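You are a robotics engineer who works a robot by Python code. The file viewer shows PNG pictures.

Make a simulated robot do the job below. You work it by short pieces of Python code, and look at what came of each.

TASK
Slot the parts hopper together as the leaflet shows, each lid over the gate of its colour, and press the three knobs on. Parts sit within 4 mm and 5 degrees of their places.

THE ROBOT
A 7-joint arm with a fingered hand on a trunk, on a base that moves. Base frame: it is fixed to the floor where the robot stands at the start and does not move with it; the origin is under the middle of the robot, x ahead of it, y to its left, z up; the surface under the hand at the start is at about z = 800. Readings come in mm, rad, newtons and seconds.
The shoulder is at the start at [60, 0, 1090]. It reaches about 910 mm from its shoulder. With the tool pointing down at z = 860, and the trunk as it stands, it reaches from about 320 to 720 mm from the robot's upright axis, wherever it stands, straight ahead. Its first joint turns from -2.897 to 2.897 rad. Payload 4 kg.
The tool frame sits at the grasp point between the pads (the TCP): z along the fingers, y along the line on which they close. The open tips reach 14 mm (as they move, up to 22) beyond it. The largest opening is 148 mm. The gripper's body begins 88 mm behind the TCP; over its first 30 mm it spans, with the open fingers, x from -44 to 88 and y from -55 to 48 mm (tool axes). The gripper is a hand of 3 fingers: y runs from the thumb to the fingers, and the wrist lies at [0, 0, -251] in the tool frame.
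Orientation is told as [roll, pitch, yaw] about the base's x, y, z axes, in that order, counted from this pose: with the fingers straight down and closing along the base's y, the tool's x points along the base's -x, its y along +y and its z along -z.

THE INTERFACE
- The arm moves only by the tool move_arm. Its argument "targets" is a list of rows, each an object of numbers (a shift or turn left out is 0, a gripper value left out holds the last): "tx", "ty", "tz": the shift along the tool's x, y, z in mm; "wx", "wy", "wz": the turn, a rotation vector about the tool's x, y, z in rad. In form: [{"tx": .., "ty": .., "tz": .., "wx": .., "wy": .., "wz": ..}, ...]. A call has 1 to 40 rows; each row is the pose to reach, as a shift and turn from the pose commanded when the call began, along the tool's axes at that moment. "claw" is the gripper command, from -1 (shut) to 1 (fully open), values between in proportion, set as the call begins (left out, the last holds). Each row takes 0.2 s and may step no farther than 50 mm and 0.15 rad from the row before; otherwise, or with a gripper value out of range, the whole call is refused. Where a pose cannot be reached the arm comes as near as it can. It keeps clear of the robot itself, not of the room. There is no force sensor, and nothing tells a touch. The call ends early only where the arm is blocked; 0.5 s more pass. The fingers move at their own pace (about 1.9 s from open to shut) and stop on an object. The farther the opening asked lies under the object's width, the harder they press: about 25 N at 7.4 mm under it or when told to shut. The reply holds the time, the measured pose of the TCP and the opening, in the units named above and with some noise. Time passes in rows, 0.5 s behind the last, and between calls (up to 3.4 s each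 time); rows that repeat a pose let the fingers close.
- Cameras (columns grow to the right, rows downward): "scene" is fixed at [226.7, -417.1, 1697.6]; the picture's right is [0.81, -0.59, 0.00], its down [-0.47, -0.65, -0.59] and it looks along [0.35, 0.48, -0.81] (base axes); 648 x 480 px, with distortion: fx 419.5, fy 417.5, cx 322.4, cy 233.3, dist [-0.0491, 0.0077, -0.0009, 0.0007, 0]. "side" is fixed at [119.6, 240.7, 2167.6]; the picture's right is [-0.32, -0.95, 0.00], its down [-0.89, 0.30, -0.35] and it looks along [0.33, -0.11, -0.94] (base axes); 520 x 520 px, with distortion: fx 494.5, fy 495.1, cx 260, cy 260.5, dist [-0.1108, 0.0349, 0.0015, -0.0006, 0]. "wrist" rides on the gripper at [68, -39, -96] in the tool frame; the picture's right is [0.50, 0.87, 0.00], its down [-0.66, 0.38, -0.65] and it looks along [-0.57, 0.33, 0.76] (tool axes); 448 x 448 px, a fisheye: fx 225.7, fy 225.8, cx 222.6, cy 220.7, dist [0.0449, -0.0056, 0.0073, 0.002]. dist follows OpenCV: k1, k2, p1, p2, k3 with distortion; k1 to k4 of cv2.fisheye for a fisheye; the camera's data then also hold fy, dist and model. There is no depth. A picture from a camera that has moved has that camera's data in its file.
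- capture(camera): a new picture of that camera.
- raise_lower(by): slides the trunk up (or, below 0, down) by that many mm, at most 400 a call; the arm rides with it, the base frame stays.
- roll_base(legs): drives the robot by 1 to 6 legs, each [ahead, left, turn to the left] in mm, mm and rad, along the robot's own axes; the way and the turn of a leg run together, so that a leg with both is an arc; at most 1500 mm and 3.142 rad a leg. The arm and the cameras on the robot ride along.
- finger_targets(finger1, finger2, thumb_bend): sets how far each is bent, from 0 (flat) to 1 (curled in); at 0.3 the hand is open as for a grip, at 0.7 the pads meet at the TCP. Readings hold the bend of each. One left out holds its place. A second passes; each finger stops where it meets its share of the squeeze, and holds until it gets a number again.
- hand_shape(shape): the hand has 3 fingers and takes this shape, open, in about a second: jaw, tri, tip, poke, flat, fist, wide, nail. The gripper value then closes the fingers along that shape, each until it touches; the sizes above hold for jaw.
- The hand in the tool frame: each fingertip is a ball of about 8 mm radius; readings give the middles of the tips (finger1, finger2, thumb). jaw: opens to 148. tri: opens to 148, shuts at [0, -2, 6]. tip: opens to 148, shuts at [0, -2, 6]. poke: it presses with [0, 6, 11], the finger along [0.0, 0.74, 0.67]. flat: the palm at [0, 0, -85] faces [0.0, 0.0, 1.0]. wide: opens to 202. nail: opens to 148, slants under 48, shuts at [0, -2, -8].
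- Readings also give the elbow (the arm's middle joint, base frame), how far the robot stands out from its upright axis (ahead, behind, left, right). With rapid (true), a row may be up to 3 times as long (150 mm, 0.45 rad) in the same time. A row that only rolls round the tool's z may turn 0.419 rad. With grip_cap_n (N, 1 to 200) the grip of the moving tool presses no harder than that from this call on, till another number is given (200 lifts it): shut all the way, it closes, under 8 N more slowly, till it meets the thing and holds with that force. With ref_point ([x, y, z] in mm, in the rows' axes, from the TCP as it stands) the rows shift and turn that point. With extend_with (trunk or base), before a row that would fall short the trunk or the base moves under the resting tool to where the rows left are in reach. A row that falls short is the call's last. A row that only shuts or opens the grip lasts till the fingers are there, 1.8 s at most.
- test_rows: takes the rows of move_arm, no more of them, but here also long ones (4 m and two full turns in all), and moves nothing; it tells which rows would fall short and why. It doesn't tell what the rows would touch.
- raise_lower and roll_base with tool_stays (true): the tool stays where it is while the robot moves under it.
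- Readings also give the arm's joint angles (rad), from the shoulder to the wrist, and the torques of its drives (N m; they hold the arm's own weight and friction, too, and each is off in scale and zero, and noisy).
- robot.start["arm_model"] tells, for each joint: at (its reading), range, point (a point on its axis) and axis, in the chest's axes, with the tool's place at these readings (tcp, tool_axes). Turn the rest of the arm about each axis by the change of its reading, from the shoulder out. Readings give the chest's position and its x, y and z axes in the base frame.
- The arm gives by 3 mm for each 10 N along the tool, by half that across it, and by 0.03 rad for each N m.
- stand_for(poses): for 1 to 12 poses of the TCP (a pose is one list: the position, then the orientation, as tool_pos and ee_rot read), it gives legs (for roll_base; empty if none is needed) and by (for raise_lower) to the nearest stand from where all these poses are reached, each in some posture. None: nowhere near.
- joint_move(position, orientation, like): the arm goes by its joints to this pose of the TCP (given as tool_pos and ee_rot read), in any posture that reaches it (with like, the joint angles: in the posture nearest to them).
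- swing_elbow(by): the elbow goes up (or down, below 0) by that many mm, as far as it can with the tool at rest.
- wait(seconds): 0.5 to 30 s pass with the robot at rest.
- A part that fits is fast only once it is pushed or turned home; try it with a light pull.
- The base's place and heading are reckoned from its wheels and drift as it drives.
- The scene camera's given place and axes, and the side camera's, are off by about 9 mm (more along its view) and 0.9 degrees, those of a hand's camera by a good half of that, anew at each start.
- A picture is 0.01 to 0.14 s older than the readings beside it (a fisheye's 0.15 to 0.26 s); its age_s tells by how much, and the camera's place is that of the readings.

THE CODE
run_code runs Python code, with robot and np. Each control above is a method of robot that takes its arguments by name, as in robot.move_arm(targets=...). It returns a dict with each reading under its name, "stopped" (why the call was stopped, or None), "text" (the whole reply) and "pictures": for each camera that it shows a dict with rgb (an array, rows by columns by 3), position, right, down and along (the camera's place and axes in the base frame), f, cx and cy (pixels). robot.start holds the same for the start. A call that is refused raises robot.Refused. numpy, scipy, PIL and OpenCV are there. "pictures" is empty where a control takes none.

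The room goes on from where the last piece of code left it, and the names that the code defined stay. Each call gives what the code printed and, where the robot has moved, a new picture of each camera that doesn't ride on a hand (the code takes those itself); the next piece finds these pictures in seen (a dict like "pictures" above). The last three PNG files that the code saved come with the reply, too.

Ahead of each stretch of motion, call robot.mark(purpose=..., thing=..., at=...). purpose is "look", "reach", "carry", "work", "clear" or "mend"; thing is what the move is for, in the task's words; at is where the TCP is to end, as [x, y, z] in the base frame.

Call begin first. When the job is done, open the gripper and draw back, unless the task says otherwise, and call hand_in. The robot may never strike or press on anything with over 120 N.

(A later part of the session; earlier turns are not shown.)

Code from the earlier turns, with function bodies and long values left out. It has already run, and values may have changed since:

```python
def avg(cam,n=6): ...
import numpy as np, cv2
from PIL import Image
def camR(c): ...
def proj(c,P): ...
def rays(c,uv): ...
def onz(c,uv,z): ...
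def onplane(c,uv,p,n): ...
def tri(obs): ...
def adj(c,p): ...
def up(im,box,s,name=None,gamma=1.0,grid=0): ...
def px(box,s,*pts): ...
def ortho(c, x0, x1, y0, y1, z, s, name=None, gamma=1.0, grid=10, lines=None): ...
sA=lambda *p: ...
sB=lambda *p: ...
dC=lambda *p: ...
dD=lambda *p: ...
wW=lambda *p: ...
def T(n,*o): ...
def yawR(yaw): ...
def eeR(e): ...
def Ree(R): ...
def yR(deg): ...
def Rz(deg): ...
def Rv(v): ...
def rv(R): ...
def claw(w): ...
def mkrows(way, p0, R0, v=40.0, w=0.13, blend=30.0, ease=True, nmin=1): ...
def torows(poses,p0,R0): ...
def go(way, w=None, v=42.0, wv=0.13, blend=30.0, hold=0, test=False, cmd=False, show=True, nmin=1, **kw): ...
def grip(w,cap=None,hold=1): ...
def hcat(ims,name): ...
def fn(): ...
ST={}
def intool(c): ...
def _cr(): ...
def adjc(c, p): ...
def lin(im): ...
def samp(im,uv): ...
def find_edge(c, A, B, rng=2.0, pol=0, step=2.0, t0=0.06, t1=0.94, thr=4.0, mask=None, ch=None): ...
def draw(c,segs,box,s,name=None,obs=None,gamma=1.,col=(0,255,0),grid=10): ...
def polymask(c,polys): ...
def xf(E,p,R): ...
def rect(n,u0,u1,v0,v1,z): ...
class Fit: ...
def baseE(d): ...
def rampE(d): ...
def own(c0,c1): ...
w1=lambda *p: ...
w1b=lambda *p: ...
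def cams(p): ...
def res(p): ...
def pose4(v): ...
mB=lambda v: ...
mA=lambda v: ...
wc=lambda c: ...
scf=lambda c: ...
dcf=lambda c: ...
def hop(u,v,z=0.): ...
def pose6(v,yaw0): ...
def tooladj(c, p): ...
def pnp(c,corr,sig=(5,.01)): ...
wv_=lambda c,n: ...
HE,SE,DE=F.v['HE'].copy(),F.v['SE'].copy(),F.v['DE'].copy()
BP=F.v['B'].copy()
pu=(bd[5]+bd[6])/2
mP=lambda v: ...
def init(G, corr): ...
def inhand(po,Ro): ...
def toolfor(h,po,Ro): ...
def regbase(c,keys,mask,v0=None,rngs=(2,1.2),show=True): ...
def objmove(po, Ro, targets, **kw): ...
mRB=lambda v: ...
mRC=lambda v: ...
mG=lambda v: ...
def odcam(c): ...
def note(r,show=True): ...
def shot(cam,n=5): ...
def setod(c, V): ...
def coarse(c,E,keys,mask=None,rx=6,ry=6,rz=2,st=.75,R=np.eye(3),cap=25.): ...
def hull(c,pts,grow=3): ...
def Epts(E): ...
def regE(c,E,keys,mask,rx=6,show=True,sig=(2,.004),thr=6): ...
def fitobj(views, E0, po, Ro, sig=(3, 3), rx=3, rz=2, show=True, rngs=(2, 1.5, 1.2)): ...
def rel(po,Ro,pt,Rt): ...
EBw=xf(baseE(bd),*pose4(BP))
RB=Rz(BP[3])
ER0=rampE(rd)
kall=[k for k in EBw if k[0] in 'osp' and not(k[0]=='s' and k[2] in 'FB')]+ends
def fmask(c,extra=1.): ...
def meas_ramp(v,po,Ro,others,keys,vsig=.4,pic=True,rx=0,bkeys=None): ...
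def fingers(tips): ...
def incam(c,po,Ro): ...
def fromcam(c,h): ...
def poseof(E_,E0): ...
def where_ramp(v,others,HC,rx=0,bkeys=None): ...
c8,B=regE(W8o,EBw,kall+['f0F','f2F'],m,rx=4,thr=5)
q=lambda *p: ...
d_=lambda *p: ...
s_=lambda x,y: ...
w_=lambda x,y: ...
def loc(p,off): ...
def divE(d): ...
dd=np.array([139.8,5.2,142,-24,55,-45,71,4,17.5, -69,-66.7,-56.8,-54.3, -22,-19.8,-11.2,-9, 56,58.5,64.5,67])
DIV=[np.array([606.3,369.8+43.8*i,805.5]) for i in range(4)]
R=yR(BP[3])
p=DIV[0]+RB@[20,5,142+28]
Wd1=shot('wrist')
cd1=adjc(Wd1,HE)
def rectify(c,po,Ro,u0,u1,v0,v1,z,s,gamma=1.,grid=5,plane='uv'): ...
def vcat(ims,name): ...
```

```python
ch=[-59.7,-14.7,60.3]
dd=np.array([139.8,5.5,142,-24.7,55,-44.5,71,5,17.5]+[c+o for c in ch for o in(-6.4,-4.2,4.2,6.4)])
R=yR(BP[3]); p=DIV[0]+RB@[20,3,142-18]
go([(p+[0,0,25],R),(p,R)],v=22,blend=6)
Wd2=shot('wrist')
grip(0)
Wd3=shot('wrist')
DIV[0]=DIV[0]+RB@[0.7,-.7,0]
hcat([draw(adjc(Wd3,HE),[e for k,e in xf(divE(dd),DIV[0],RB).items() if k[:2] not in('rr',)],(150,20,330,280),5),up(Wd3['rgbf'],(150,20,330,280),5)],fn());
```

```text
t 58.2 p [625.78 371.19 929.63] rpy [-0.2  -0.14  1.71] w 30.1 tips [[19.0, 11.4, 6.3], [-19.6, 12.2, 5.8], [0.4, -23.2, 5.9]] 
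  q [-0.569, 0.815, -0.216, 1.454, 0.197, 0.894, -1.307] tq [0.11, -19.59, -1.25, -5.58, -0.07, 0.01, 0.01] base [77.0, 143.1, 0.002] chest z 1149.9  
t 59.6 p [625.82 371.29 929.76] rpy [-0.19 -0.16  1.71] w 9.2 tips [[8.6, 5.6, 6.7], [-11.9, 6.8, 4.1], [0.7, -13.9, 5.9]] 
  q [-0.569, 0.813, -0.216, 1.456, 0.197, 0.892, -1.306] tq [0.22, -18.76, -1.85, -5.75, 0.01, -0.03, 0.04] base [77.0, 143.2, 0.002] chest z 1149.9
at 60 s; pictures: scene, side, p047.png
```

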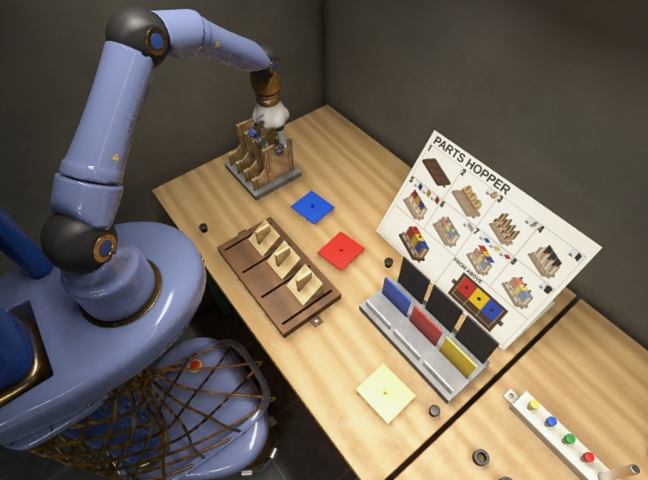

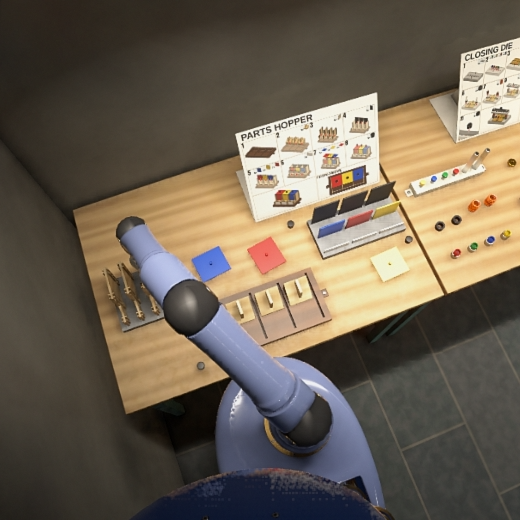

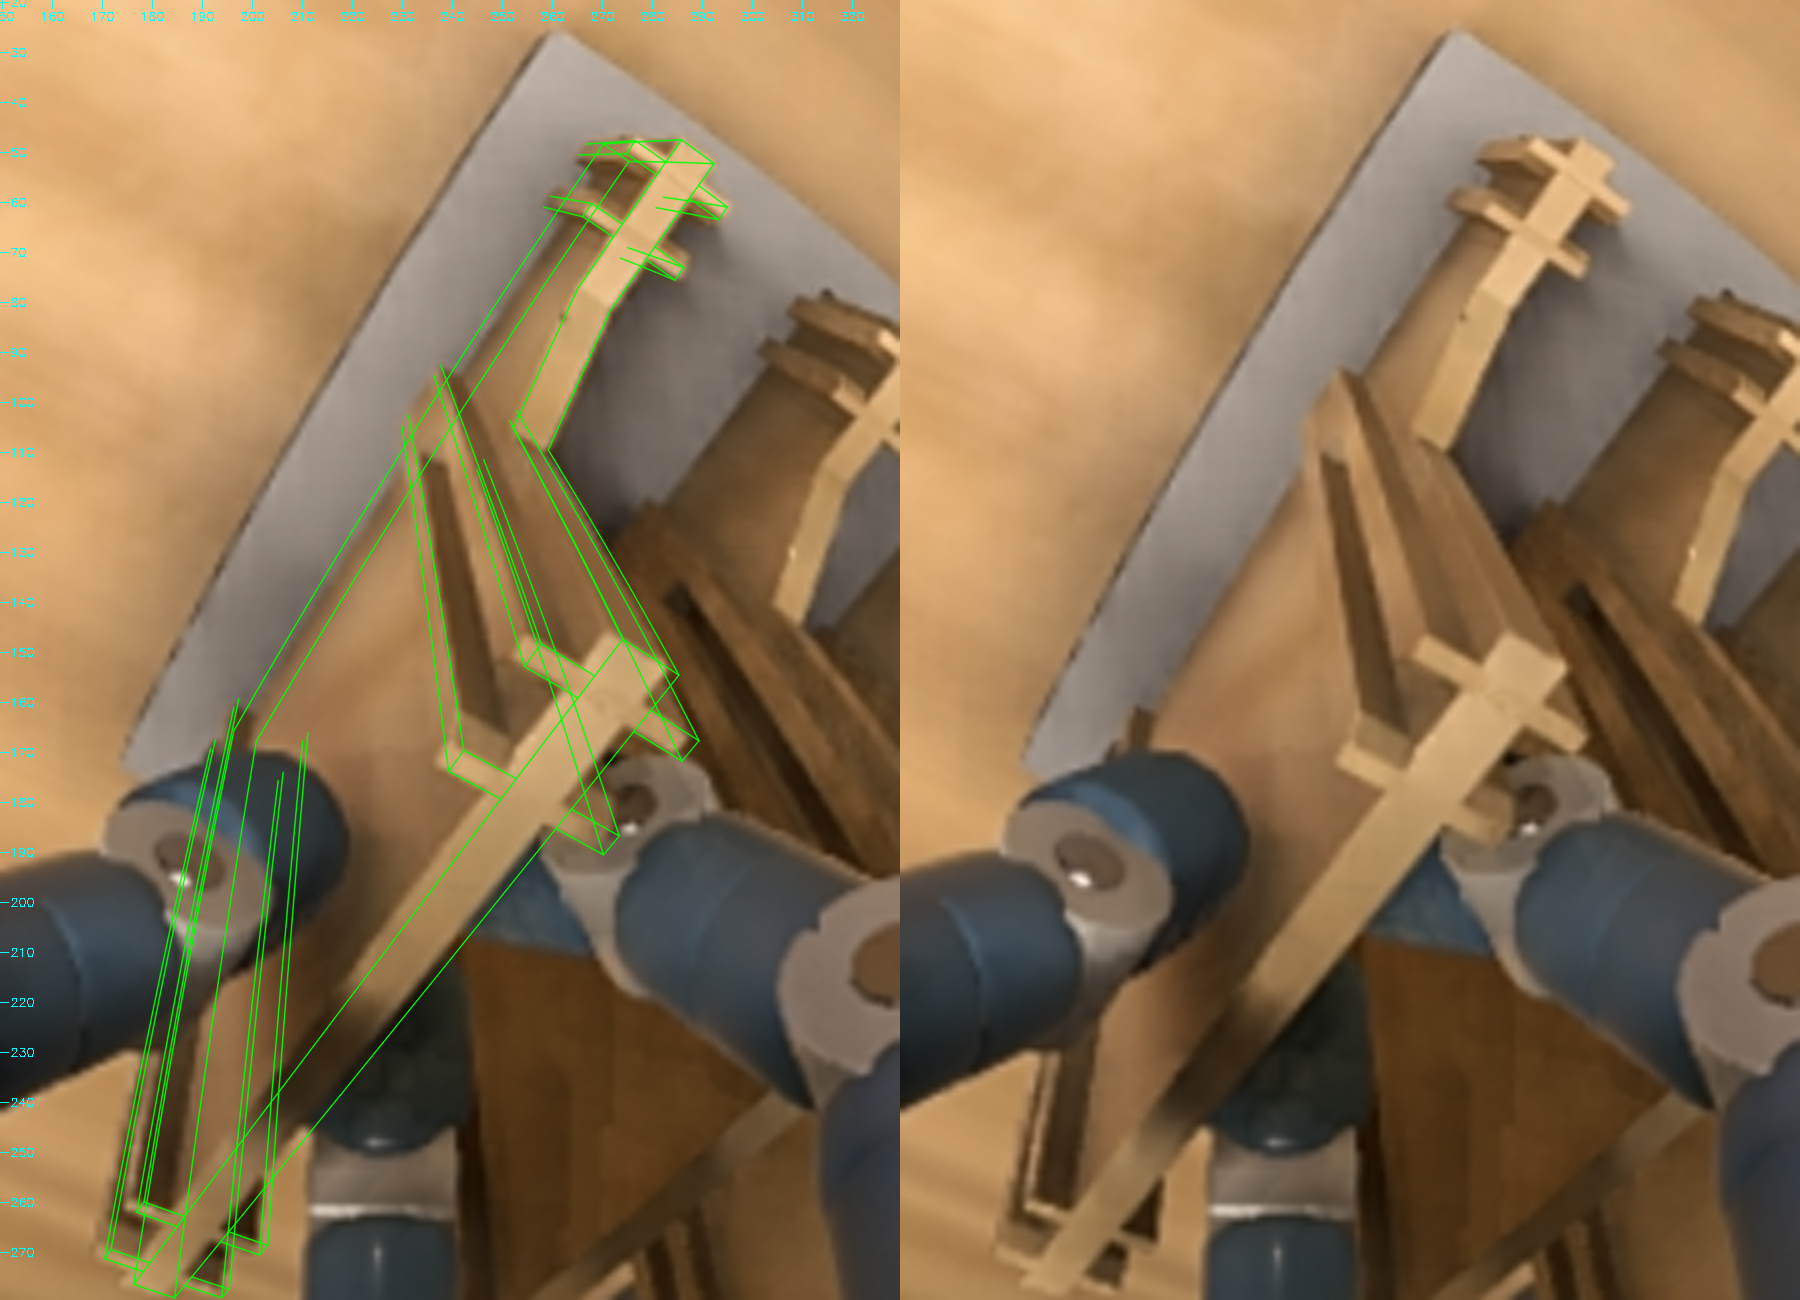

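```python
SLOT=[129.04,43.01,-43.01,-129.04]
H=inhand(DIV[0],RB); print(H[0])
pt_,Rt_=toolfor(H,hop(0,SLOT[3]-3,14),RB)
robot.mark(purpose='carry',thing='first divider',at=[float(pt_[0]),float(pt_[1]),935])
p0=ST['p']; R0_=ST['R']
way=[(p0+[0,0,45],R0_),(p0+[-30,-90,95],Rt_),(pt_+[10,10,62],Rt_),(pt_+[0,0,40],Rt_),(pt_,Rt_)]
go(way,blend=18,hold=2,v=38)
Wa=shot('wrist'); Sa=shot('scene'); Da=shot('side')
po,Ro=ST['p']+ST['R']@H[0],ST['R']@H[1]; c0=adjc(Wa,HE)
ED0=divE(dd)
hcat([draw(c0,[e for k,e in xf(ED0,po,Ro).items() if k[:2] not in('rr',)]+list(EBw.values()),(130,0,330,290),5),up(Wa['rgbf'],(130,0,330,290),5)],fn());
```

```text
[ 19.2   -1.19 124.21]
t 63.6 p [466.31 -27.52 966.91] rpy [-0.25 -0.15  1.65] w 8.8 tips [[2.5, 4.8, 6.0], [-7.1, 4.9, 3.2], [-0.1, -10.7, 4.9]] 
  q [0.141, 0.377, -0.391, 2.138, 0.23, 0.66, -2.292] tq [-0.33, -12.47, -1.52, -4.76, -0.08, -0.03, 0.06] base [77.0, 143.2, 0.002] chest z 1149.7
at 64 s; pictures: scene, side, p048.png
```

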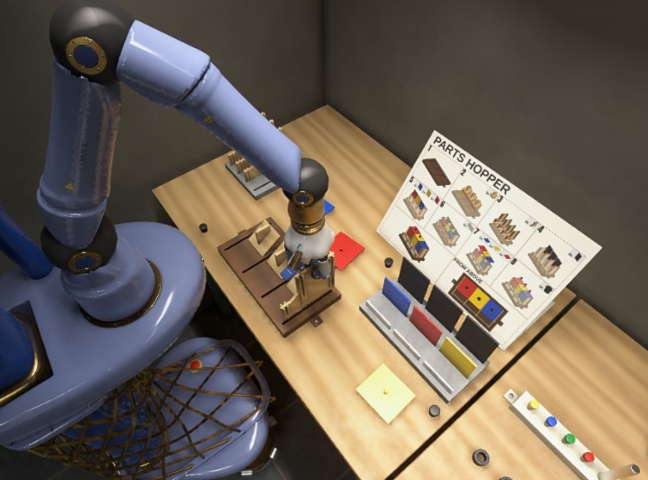

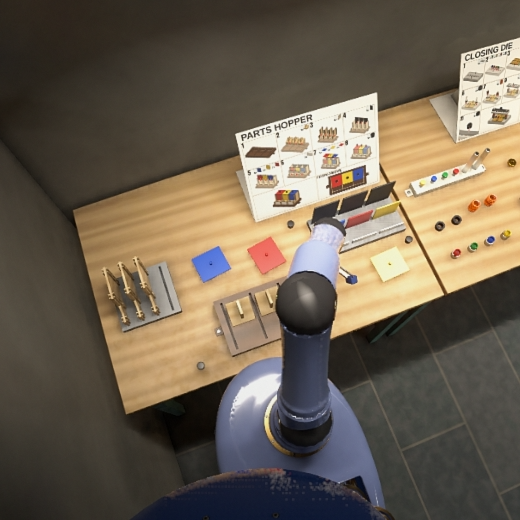

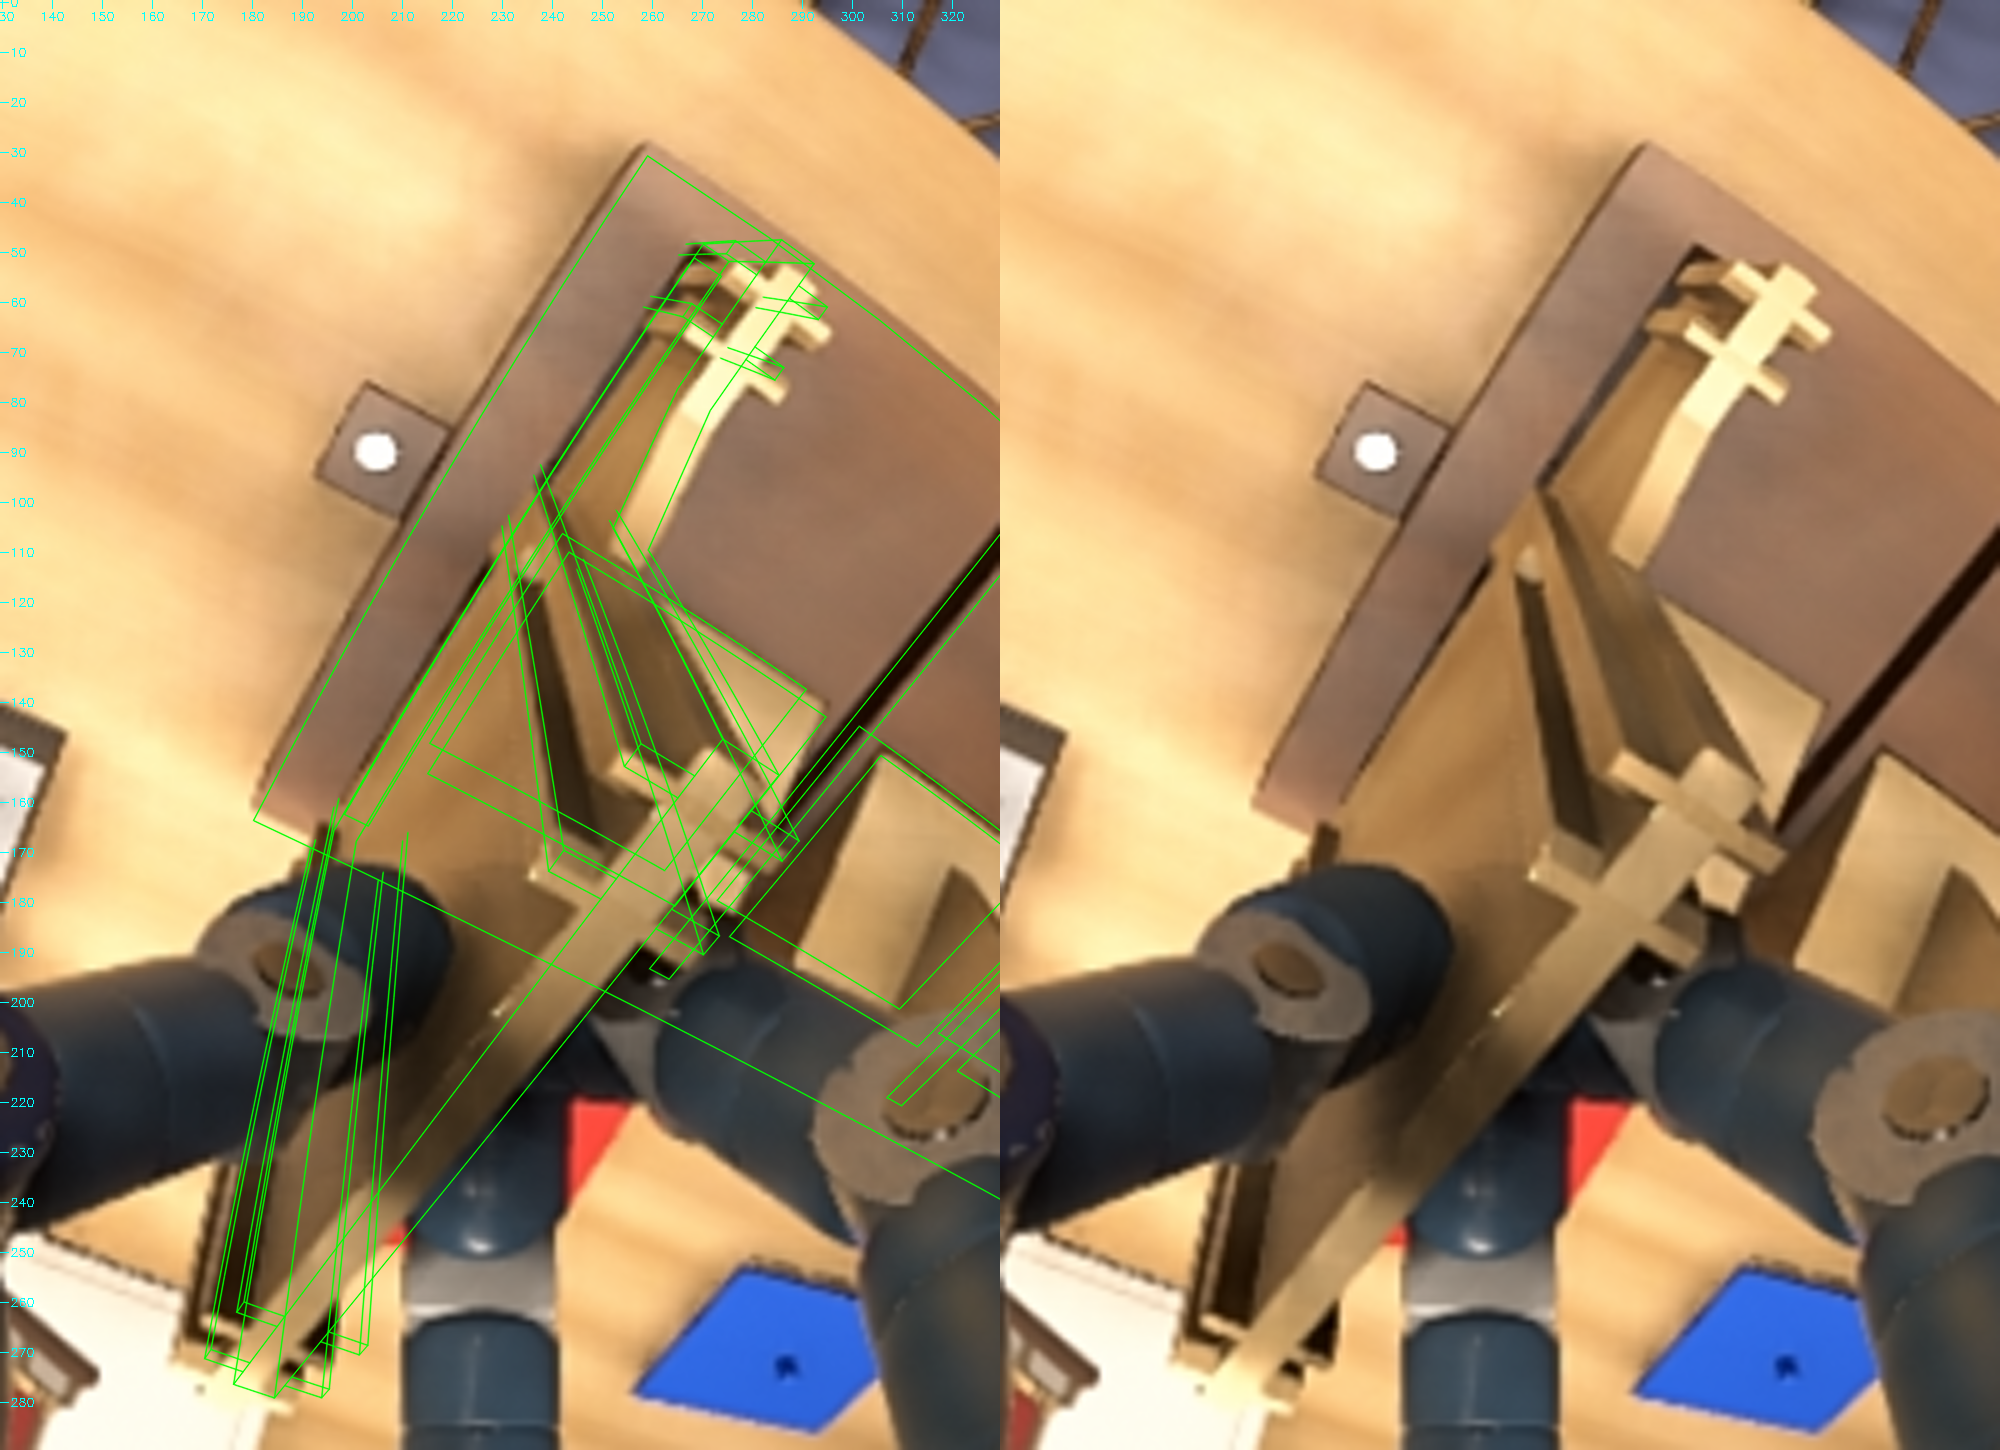

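```python
ER=[xf(ER0,hop(pu,v,-17.5),RB) for v in(86,0,-86)]
def rampmask(c0): 
    m=0
    for v in(86,0,-86): m=m|hull(c0,Epts(xf(ER0,hop(pu,v,-17.5),RB))[Epts(xf(ER0,hop(pu,v,-17.5),RB))[:,2]>827],1)
    return m
def divmask(c0,po,Ro,g=2):
    E=divE(dd); P=Epts(E); lo=P[(P[:,2]<72)&(P[:,0]<-8)]; hi=P[P[:,0]>-25]
    return hull(c0,lo@Ro.T+po,g)|hull(c0,hi@Ro.T+po,g)
m=fmask(Wa)|divmask(c0,po,Ro,3)|rampmask(c0)
kb=[k for k in kall if k[0][0]!='p' and k not in('oR',)]+[('oR',dict(pol=1))]
ca,B=regE(Wa,EBw,kb,m,rx=4,thr=4); B.rep(0)
B.pic([0],(160,0,448,260),5,fn())
hcat([draw(adjc(Sa,SE),[e for k,e in xf(ED0,po,Ro).items() if k[:2] not in('rr',) and k[-1]=='R'],(270,235,350,325),12),up(Sa['rgbf'],(270,235,350,325),12)],fn())
```

```text
V [ 2.456  1.617  0.197  0.001 -0.001  0.001] +- [0.448 0.14  0.313 0.001 0.003 0.001]
rms [(227, 0.15)]
oF(37) -0.00; oL(22) -0.09; s0L(18) -0.09; s0R(18) -0.20; s1L(21) -0.10; s1R(19) -0.20; s2L(25) -0.10; s2R(21) 0.00; s0F(2) 0.04; s1F(2) -0.10; s2F(2) -0.10; oR(40) -0.01
at 64 s; pictures: p049.png, p050.png
```

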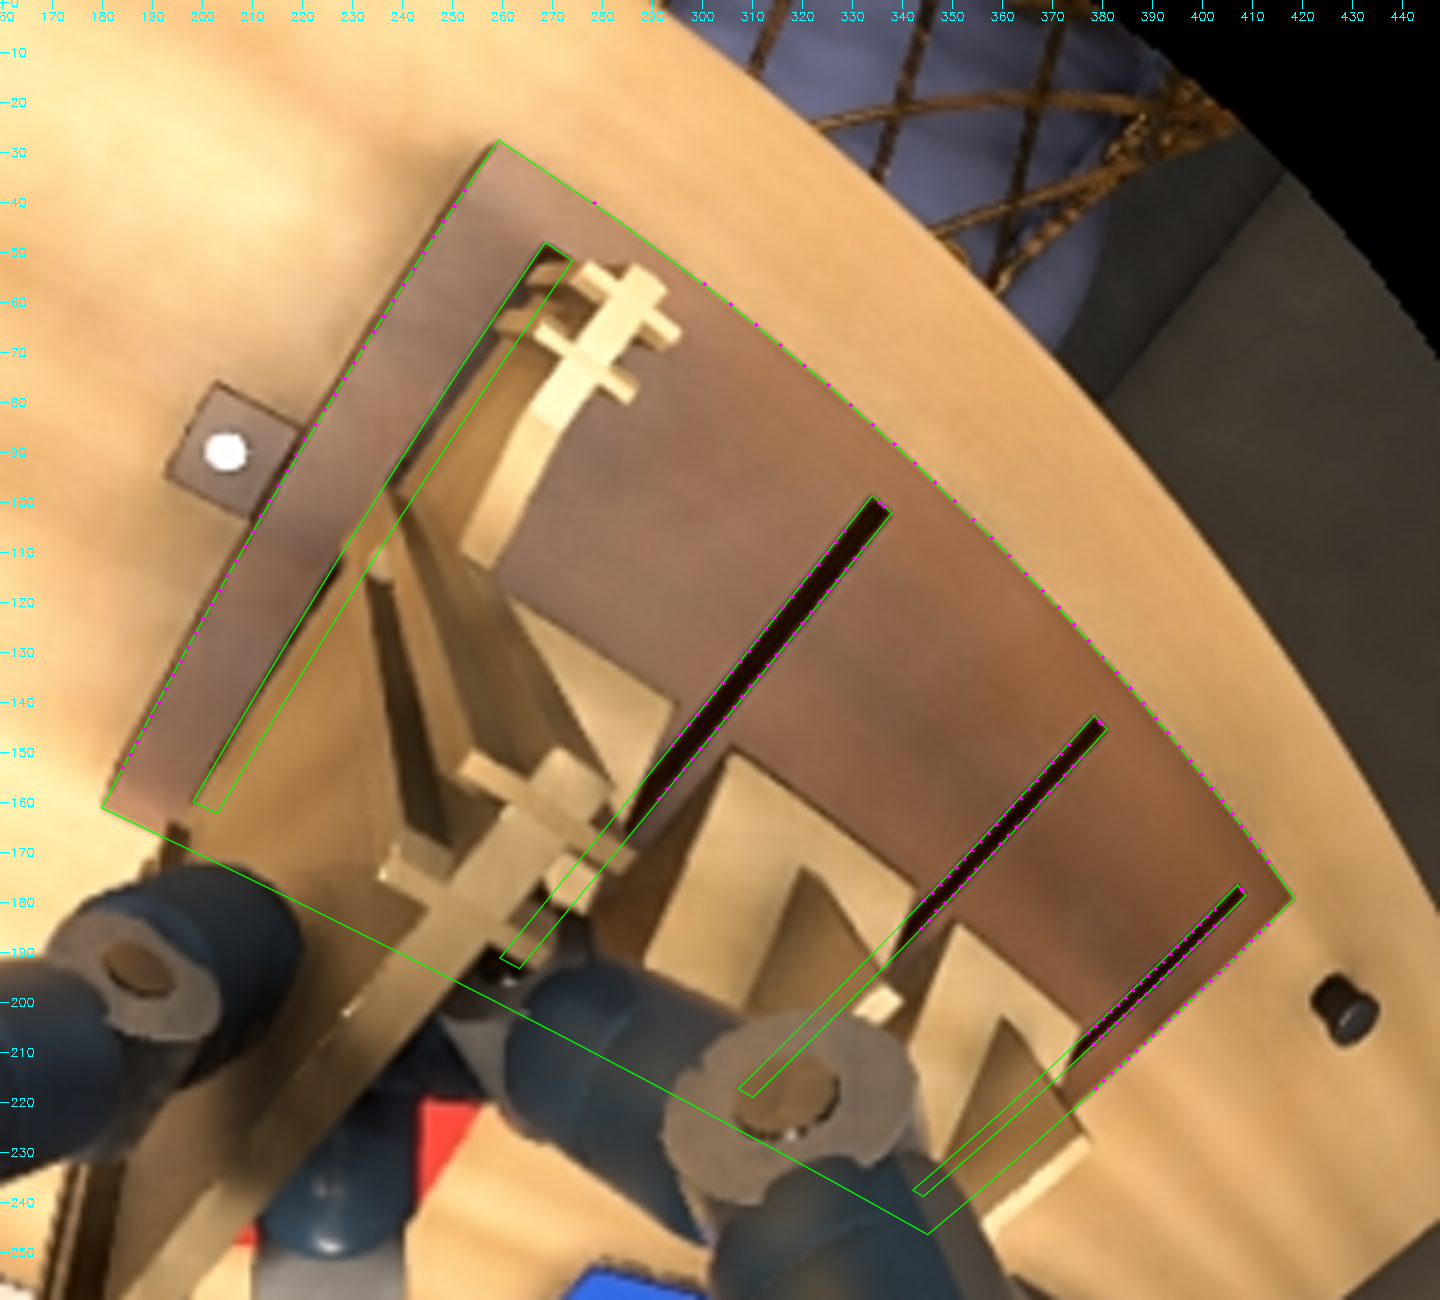

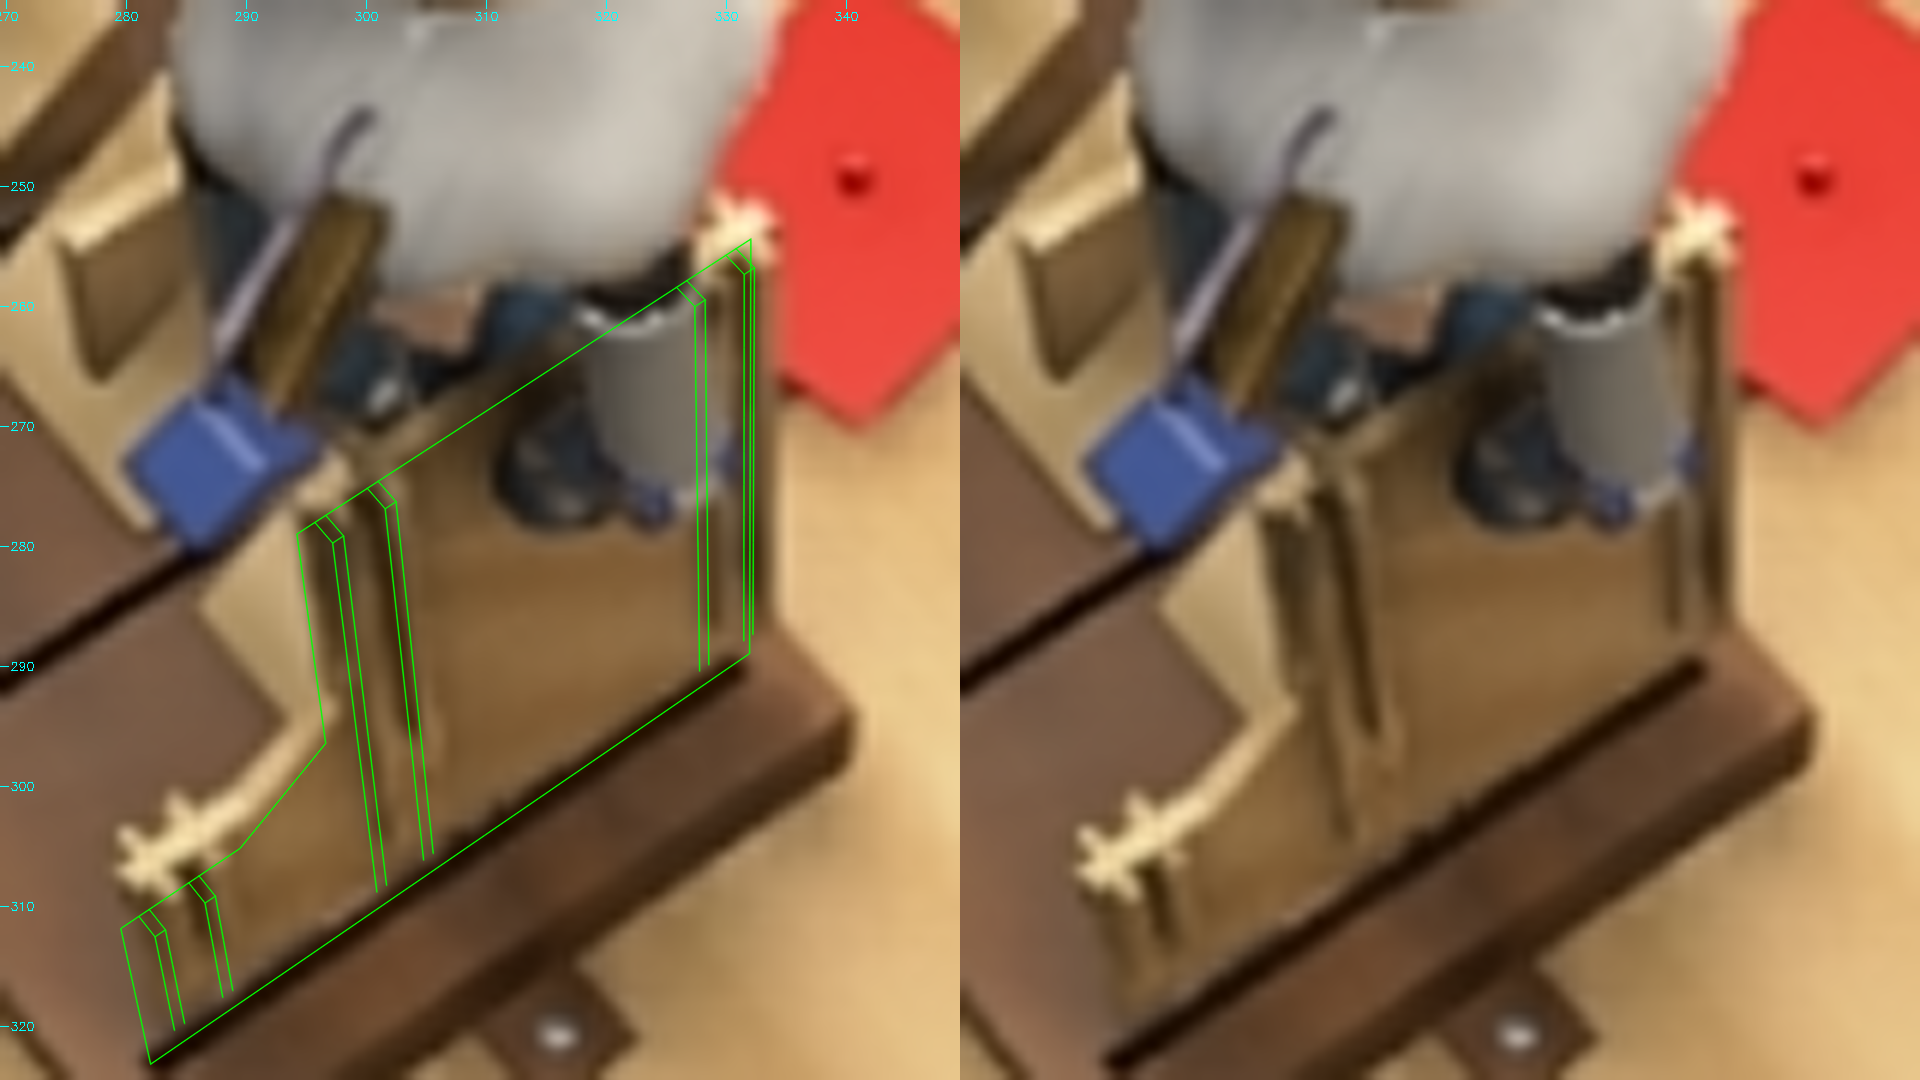

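```python
Wa=setod(Wa,B.v['V']*[1,1,0,0,0,0]); po,Ro=ST['p']+ST['R']@H[0],ST['R']@H[1]
J=Fit(); J.add('dd',dd,[.15,.3,2,1,2,1,2,.5,1]+[.5]*12)
J.add('P',np.zeros(6),[5,5,5,4,4,4]); 
for i in range(4): J.add('R%d'%i,np.zeros(6),[2,2,2,1,.05,.5])
J.add('V1',np.zeros(6),[.3,.3,.3,.002,.002,.002]); J.add('V2',np.zeros(6),[1,1,1,.003,.003,.003]); J.add('V8',np.zeros(6),[2,2,1,.003,.003,.003])
ps6=lambda v,p,R:(p+R@v[:3],R@Rv(np.radians(v[3:])))
mH=lambda v:xf(divE(v['dd']),*ps6(v['P'],po,Ro)); mR=[(lambda v,i=i:xf(divE(v['dd']),*ps6(v['R%d'%i],DIV[i],RB))) for i in range(4)]
cS=adjc(Sa,SE); q=lambda *p:px((160,0),5,p); s_=lambda x,y:px((270,235),12,(x-960,y))
cW1=lambda v:tooladj(adjc(Wd1,HE),v['V1']); cW2=lambda v:tooladj(adjc(Wd2,HE),v['V2'])
J0=Fit(); J0.add('P',np.zeros(6),[5,5,5,4,4,4]); mH0=lambda v:xf(ED0,*ps6(v['P'],po,Ro))
init(J0,[(ca,mH0,'eLow',0,q(631,264)),(ca,mH0,'eLow',1,q(667,288)),(ca,mH0,'eTopF',0,q(555,748)),(ca,mH0,'eTopF',1,q(600,773)),(ca,mH0,'slopeR',0,q(461,551)),(ca,mH0,'slopeL',0,q(492,571)),(cS,mH0,'eLow',0,s_(1095,884)),(cS,mH0,'slopeR',0,s_(1302,717))]); print(J0.v)
J.v['P']=J0.v['P']
ktop=['topR','topL','lowR','lowL','slopeR','slopeL','eLow','eTopF','tfrontL']+['rt%d%d%s'%(i,j,s) for i in range(4) for j in(0,1) for s in'RL' if (i,j) in((0,0),(1,1),(2,0),(3,1),(2,1),(0,1))]+['re%d%s'%(i,s) for i in range(4) for s in 'RL']
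kv=['r20R','r31R','r40R','r51R']
J.see(lambda v:ca,mH,ktop+kv+[('botR',dict(t0=.13,t1=.34)),('botR',dict(t0=.5,t1=.88)),'rt41R','rt41L','rt40L','rt50R','rt50L'],mask=fmask(Wa),thr=4)
J.see(lambda v:cS,mH,['botR','backR','lowR','slopeR','slopeL','frontR'],thr=4,sig=.6)
J.see(cW1,mR[0],ktop+['rt41R','rt41L','rt40L','rt50R','rt50L','eTopB','r31R'],mask=fmask(Wd1),thr=4)
J.see(cW2,mR[0],ktop+['rt41R','rt41L','rt40L','rt50R','rt50L','r31R','r20R'],mask=fmask(Wd2),thr=4)
klow=['lowR','lowL','slopeR','slopeL','eLow','frontR','rt00R','rt00L','rt11R','rt11L','r00R','r11R']
for i in(1,2,3):
    J.see(cW1,mR[i],klow,mask=fmask(Wd1),thr=4); J.see(cW2,mR[i],klow[:5],mask=fmask(Wd2),thr=4)
J.see(lambda v:tooladj(c8,v['V8']),mR[0],['topR','topL','lowR','lowL','slopeR','eLow','eTopF','r31R','rr31R','r20R','r11R','rt31R','rt20R','r40R','r51R'],thr=4,sig=.8)
J.solve((3,2,1.2)); J.rep(0); J.rep(1)
hcat([J.pic([0],(160,40,310,290),6),J.pic([1],(270,235,350,325),12)],fn())
hcat([J.pic([2,4,6,8],(170,30,380,230),5),J.pic([10],(0,0,150,175),6)],fn())
```

```text
OD [0.21 4.9  0.  ] [ 0.    0.   -0.05]
init res [ 0.2  0.3 -0.5  0.3 -1.2 -1.1  1.2  1.4 -0.2 -0.6  0.5 -0.1 -0.1  1.1 -0.2 -0.1]
{'P': array([ 3.95,  3.38,  0.82,  2.04, -1.09, -0.67])}
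dd [139.777   5.848 141.633 -24.703  57.004 -44.575  73.12    5.005  17.5   -66.374 -64.254 -55.5   -53.501 -21.222 -18.996 -10.5    -8.268  54.087
  54.291  65.029  67.02 ] +- [0.139 0.03  0.571 0.116 0.495 0.222 0.536 0.036 1.    0.108 0.128 0.5   0.104 0.118 0.126 0.5   0.127 0.201 0.209 0.229 0.247]
P [ 3.992  0.395  1.963  0.839 -1.184 -1.715] +- [0.119 0.102 0.573 0.047 0.053 0.043]
R0 [ 0.07  -0.413 -0.278 -0.084 -0.019 -0.1  ] +- [0.32  0.374 0.613 0.098 0.044 0.096]
R1 [ 0.653 -0.122 -1.377  0.012  0.003  0.039] +- [0.337 0.79  0.833 0.533 0.05  0.239]
R2 [ 0.81  -0.128  0.439  0.28   0.004  0.205] +- [0.351 0.896 0.826 0.597 0.049 0.276]
R3 [ 0.952 -0.666  0.914 -0.022 -0.002  0.061] +- [0.38  1.027 0.891 0.656 0.049 0.32 ]
V1 [-0.074  0.091  0.123 -0.     0.001  0.   ] +- [0.274 0.277 0.273 0.001 0.001 0.002]
V2 [ 0.209 -0.229 -0.77   0.002  0.001 -0.001] +- [0.285 0.285 0.304 0.002 0.001 0.002]
V8 [-0.089 -1.859 -0.525 -0.002  0.     0.001] +- [0.464 0.379 0.403 0.002 0.002 0.002]
rms [(275, 0.16), (49, 0.29), (187, 0.16), (215, 0.15), (62, 0.14), (52, 0.14), (66, 0.12), (51, 0.14), (72, 0.17), (41, 0.16), (266, 0.14)]
topR(23) 0.08; topL(17) -0.03; lowR(16) 0.00; lowL(15) -0.01; slopeR(13) -0.10; slopeL(13) -0.01; eLow(2) 0.15; eTopF(4) 0.13; tfrontL(21) 0.08; rt00R(2) -0.18; rt00L(2) 0.18; rt01R(2) 0.01; rt01L(2) -0.01; rt11R(2) 0.06; rt11L(2) 0.09; rt20R(4) 0.09; rt20L(4) 0.06; rt21R(4) -0.02; rt21L(4) 0.02; rt31R(3) -0.01; re0R(2) -0.05; re0L(2) 0.10; re1R(2) -0.10; re1L(2) 0.20; re2R(2) 0.07; re2L(2) 0.31; re3R(2) -0.53; r20R(24) 0.01; r31R(14) -0.19; r40R(12) -0.02; r51R(6) 0.23; botR(14) -0.10; botR(26) 0.10; rt41R(2) 0.07; rt41L(2) 0.13; rt40L(2) -0.09; rt50R(2) -0.01; rt50L(2) 0.01
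botR(26) -0.01; backR(8) 0.07; lowR(4) -0.24; slopeR(4) -0.20; slopeL(4) -0.30; frontR(3) -0.40
at 64 s; pictures: p051.png, p052.png
```

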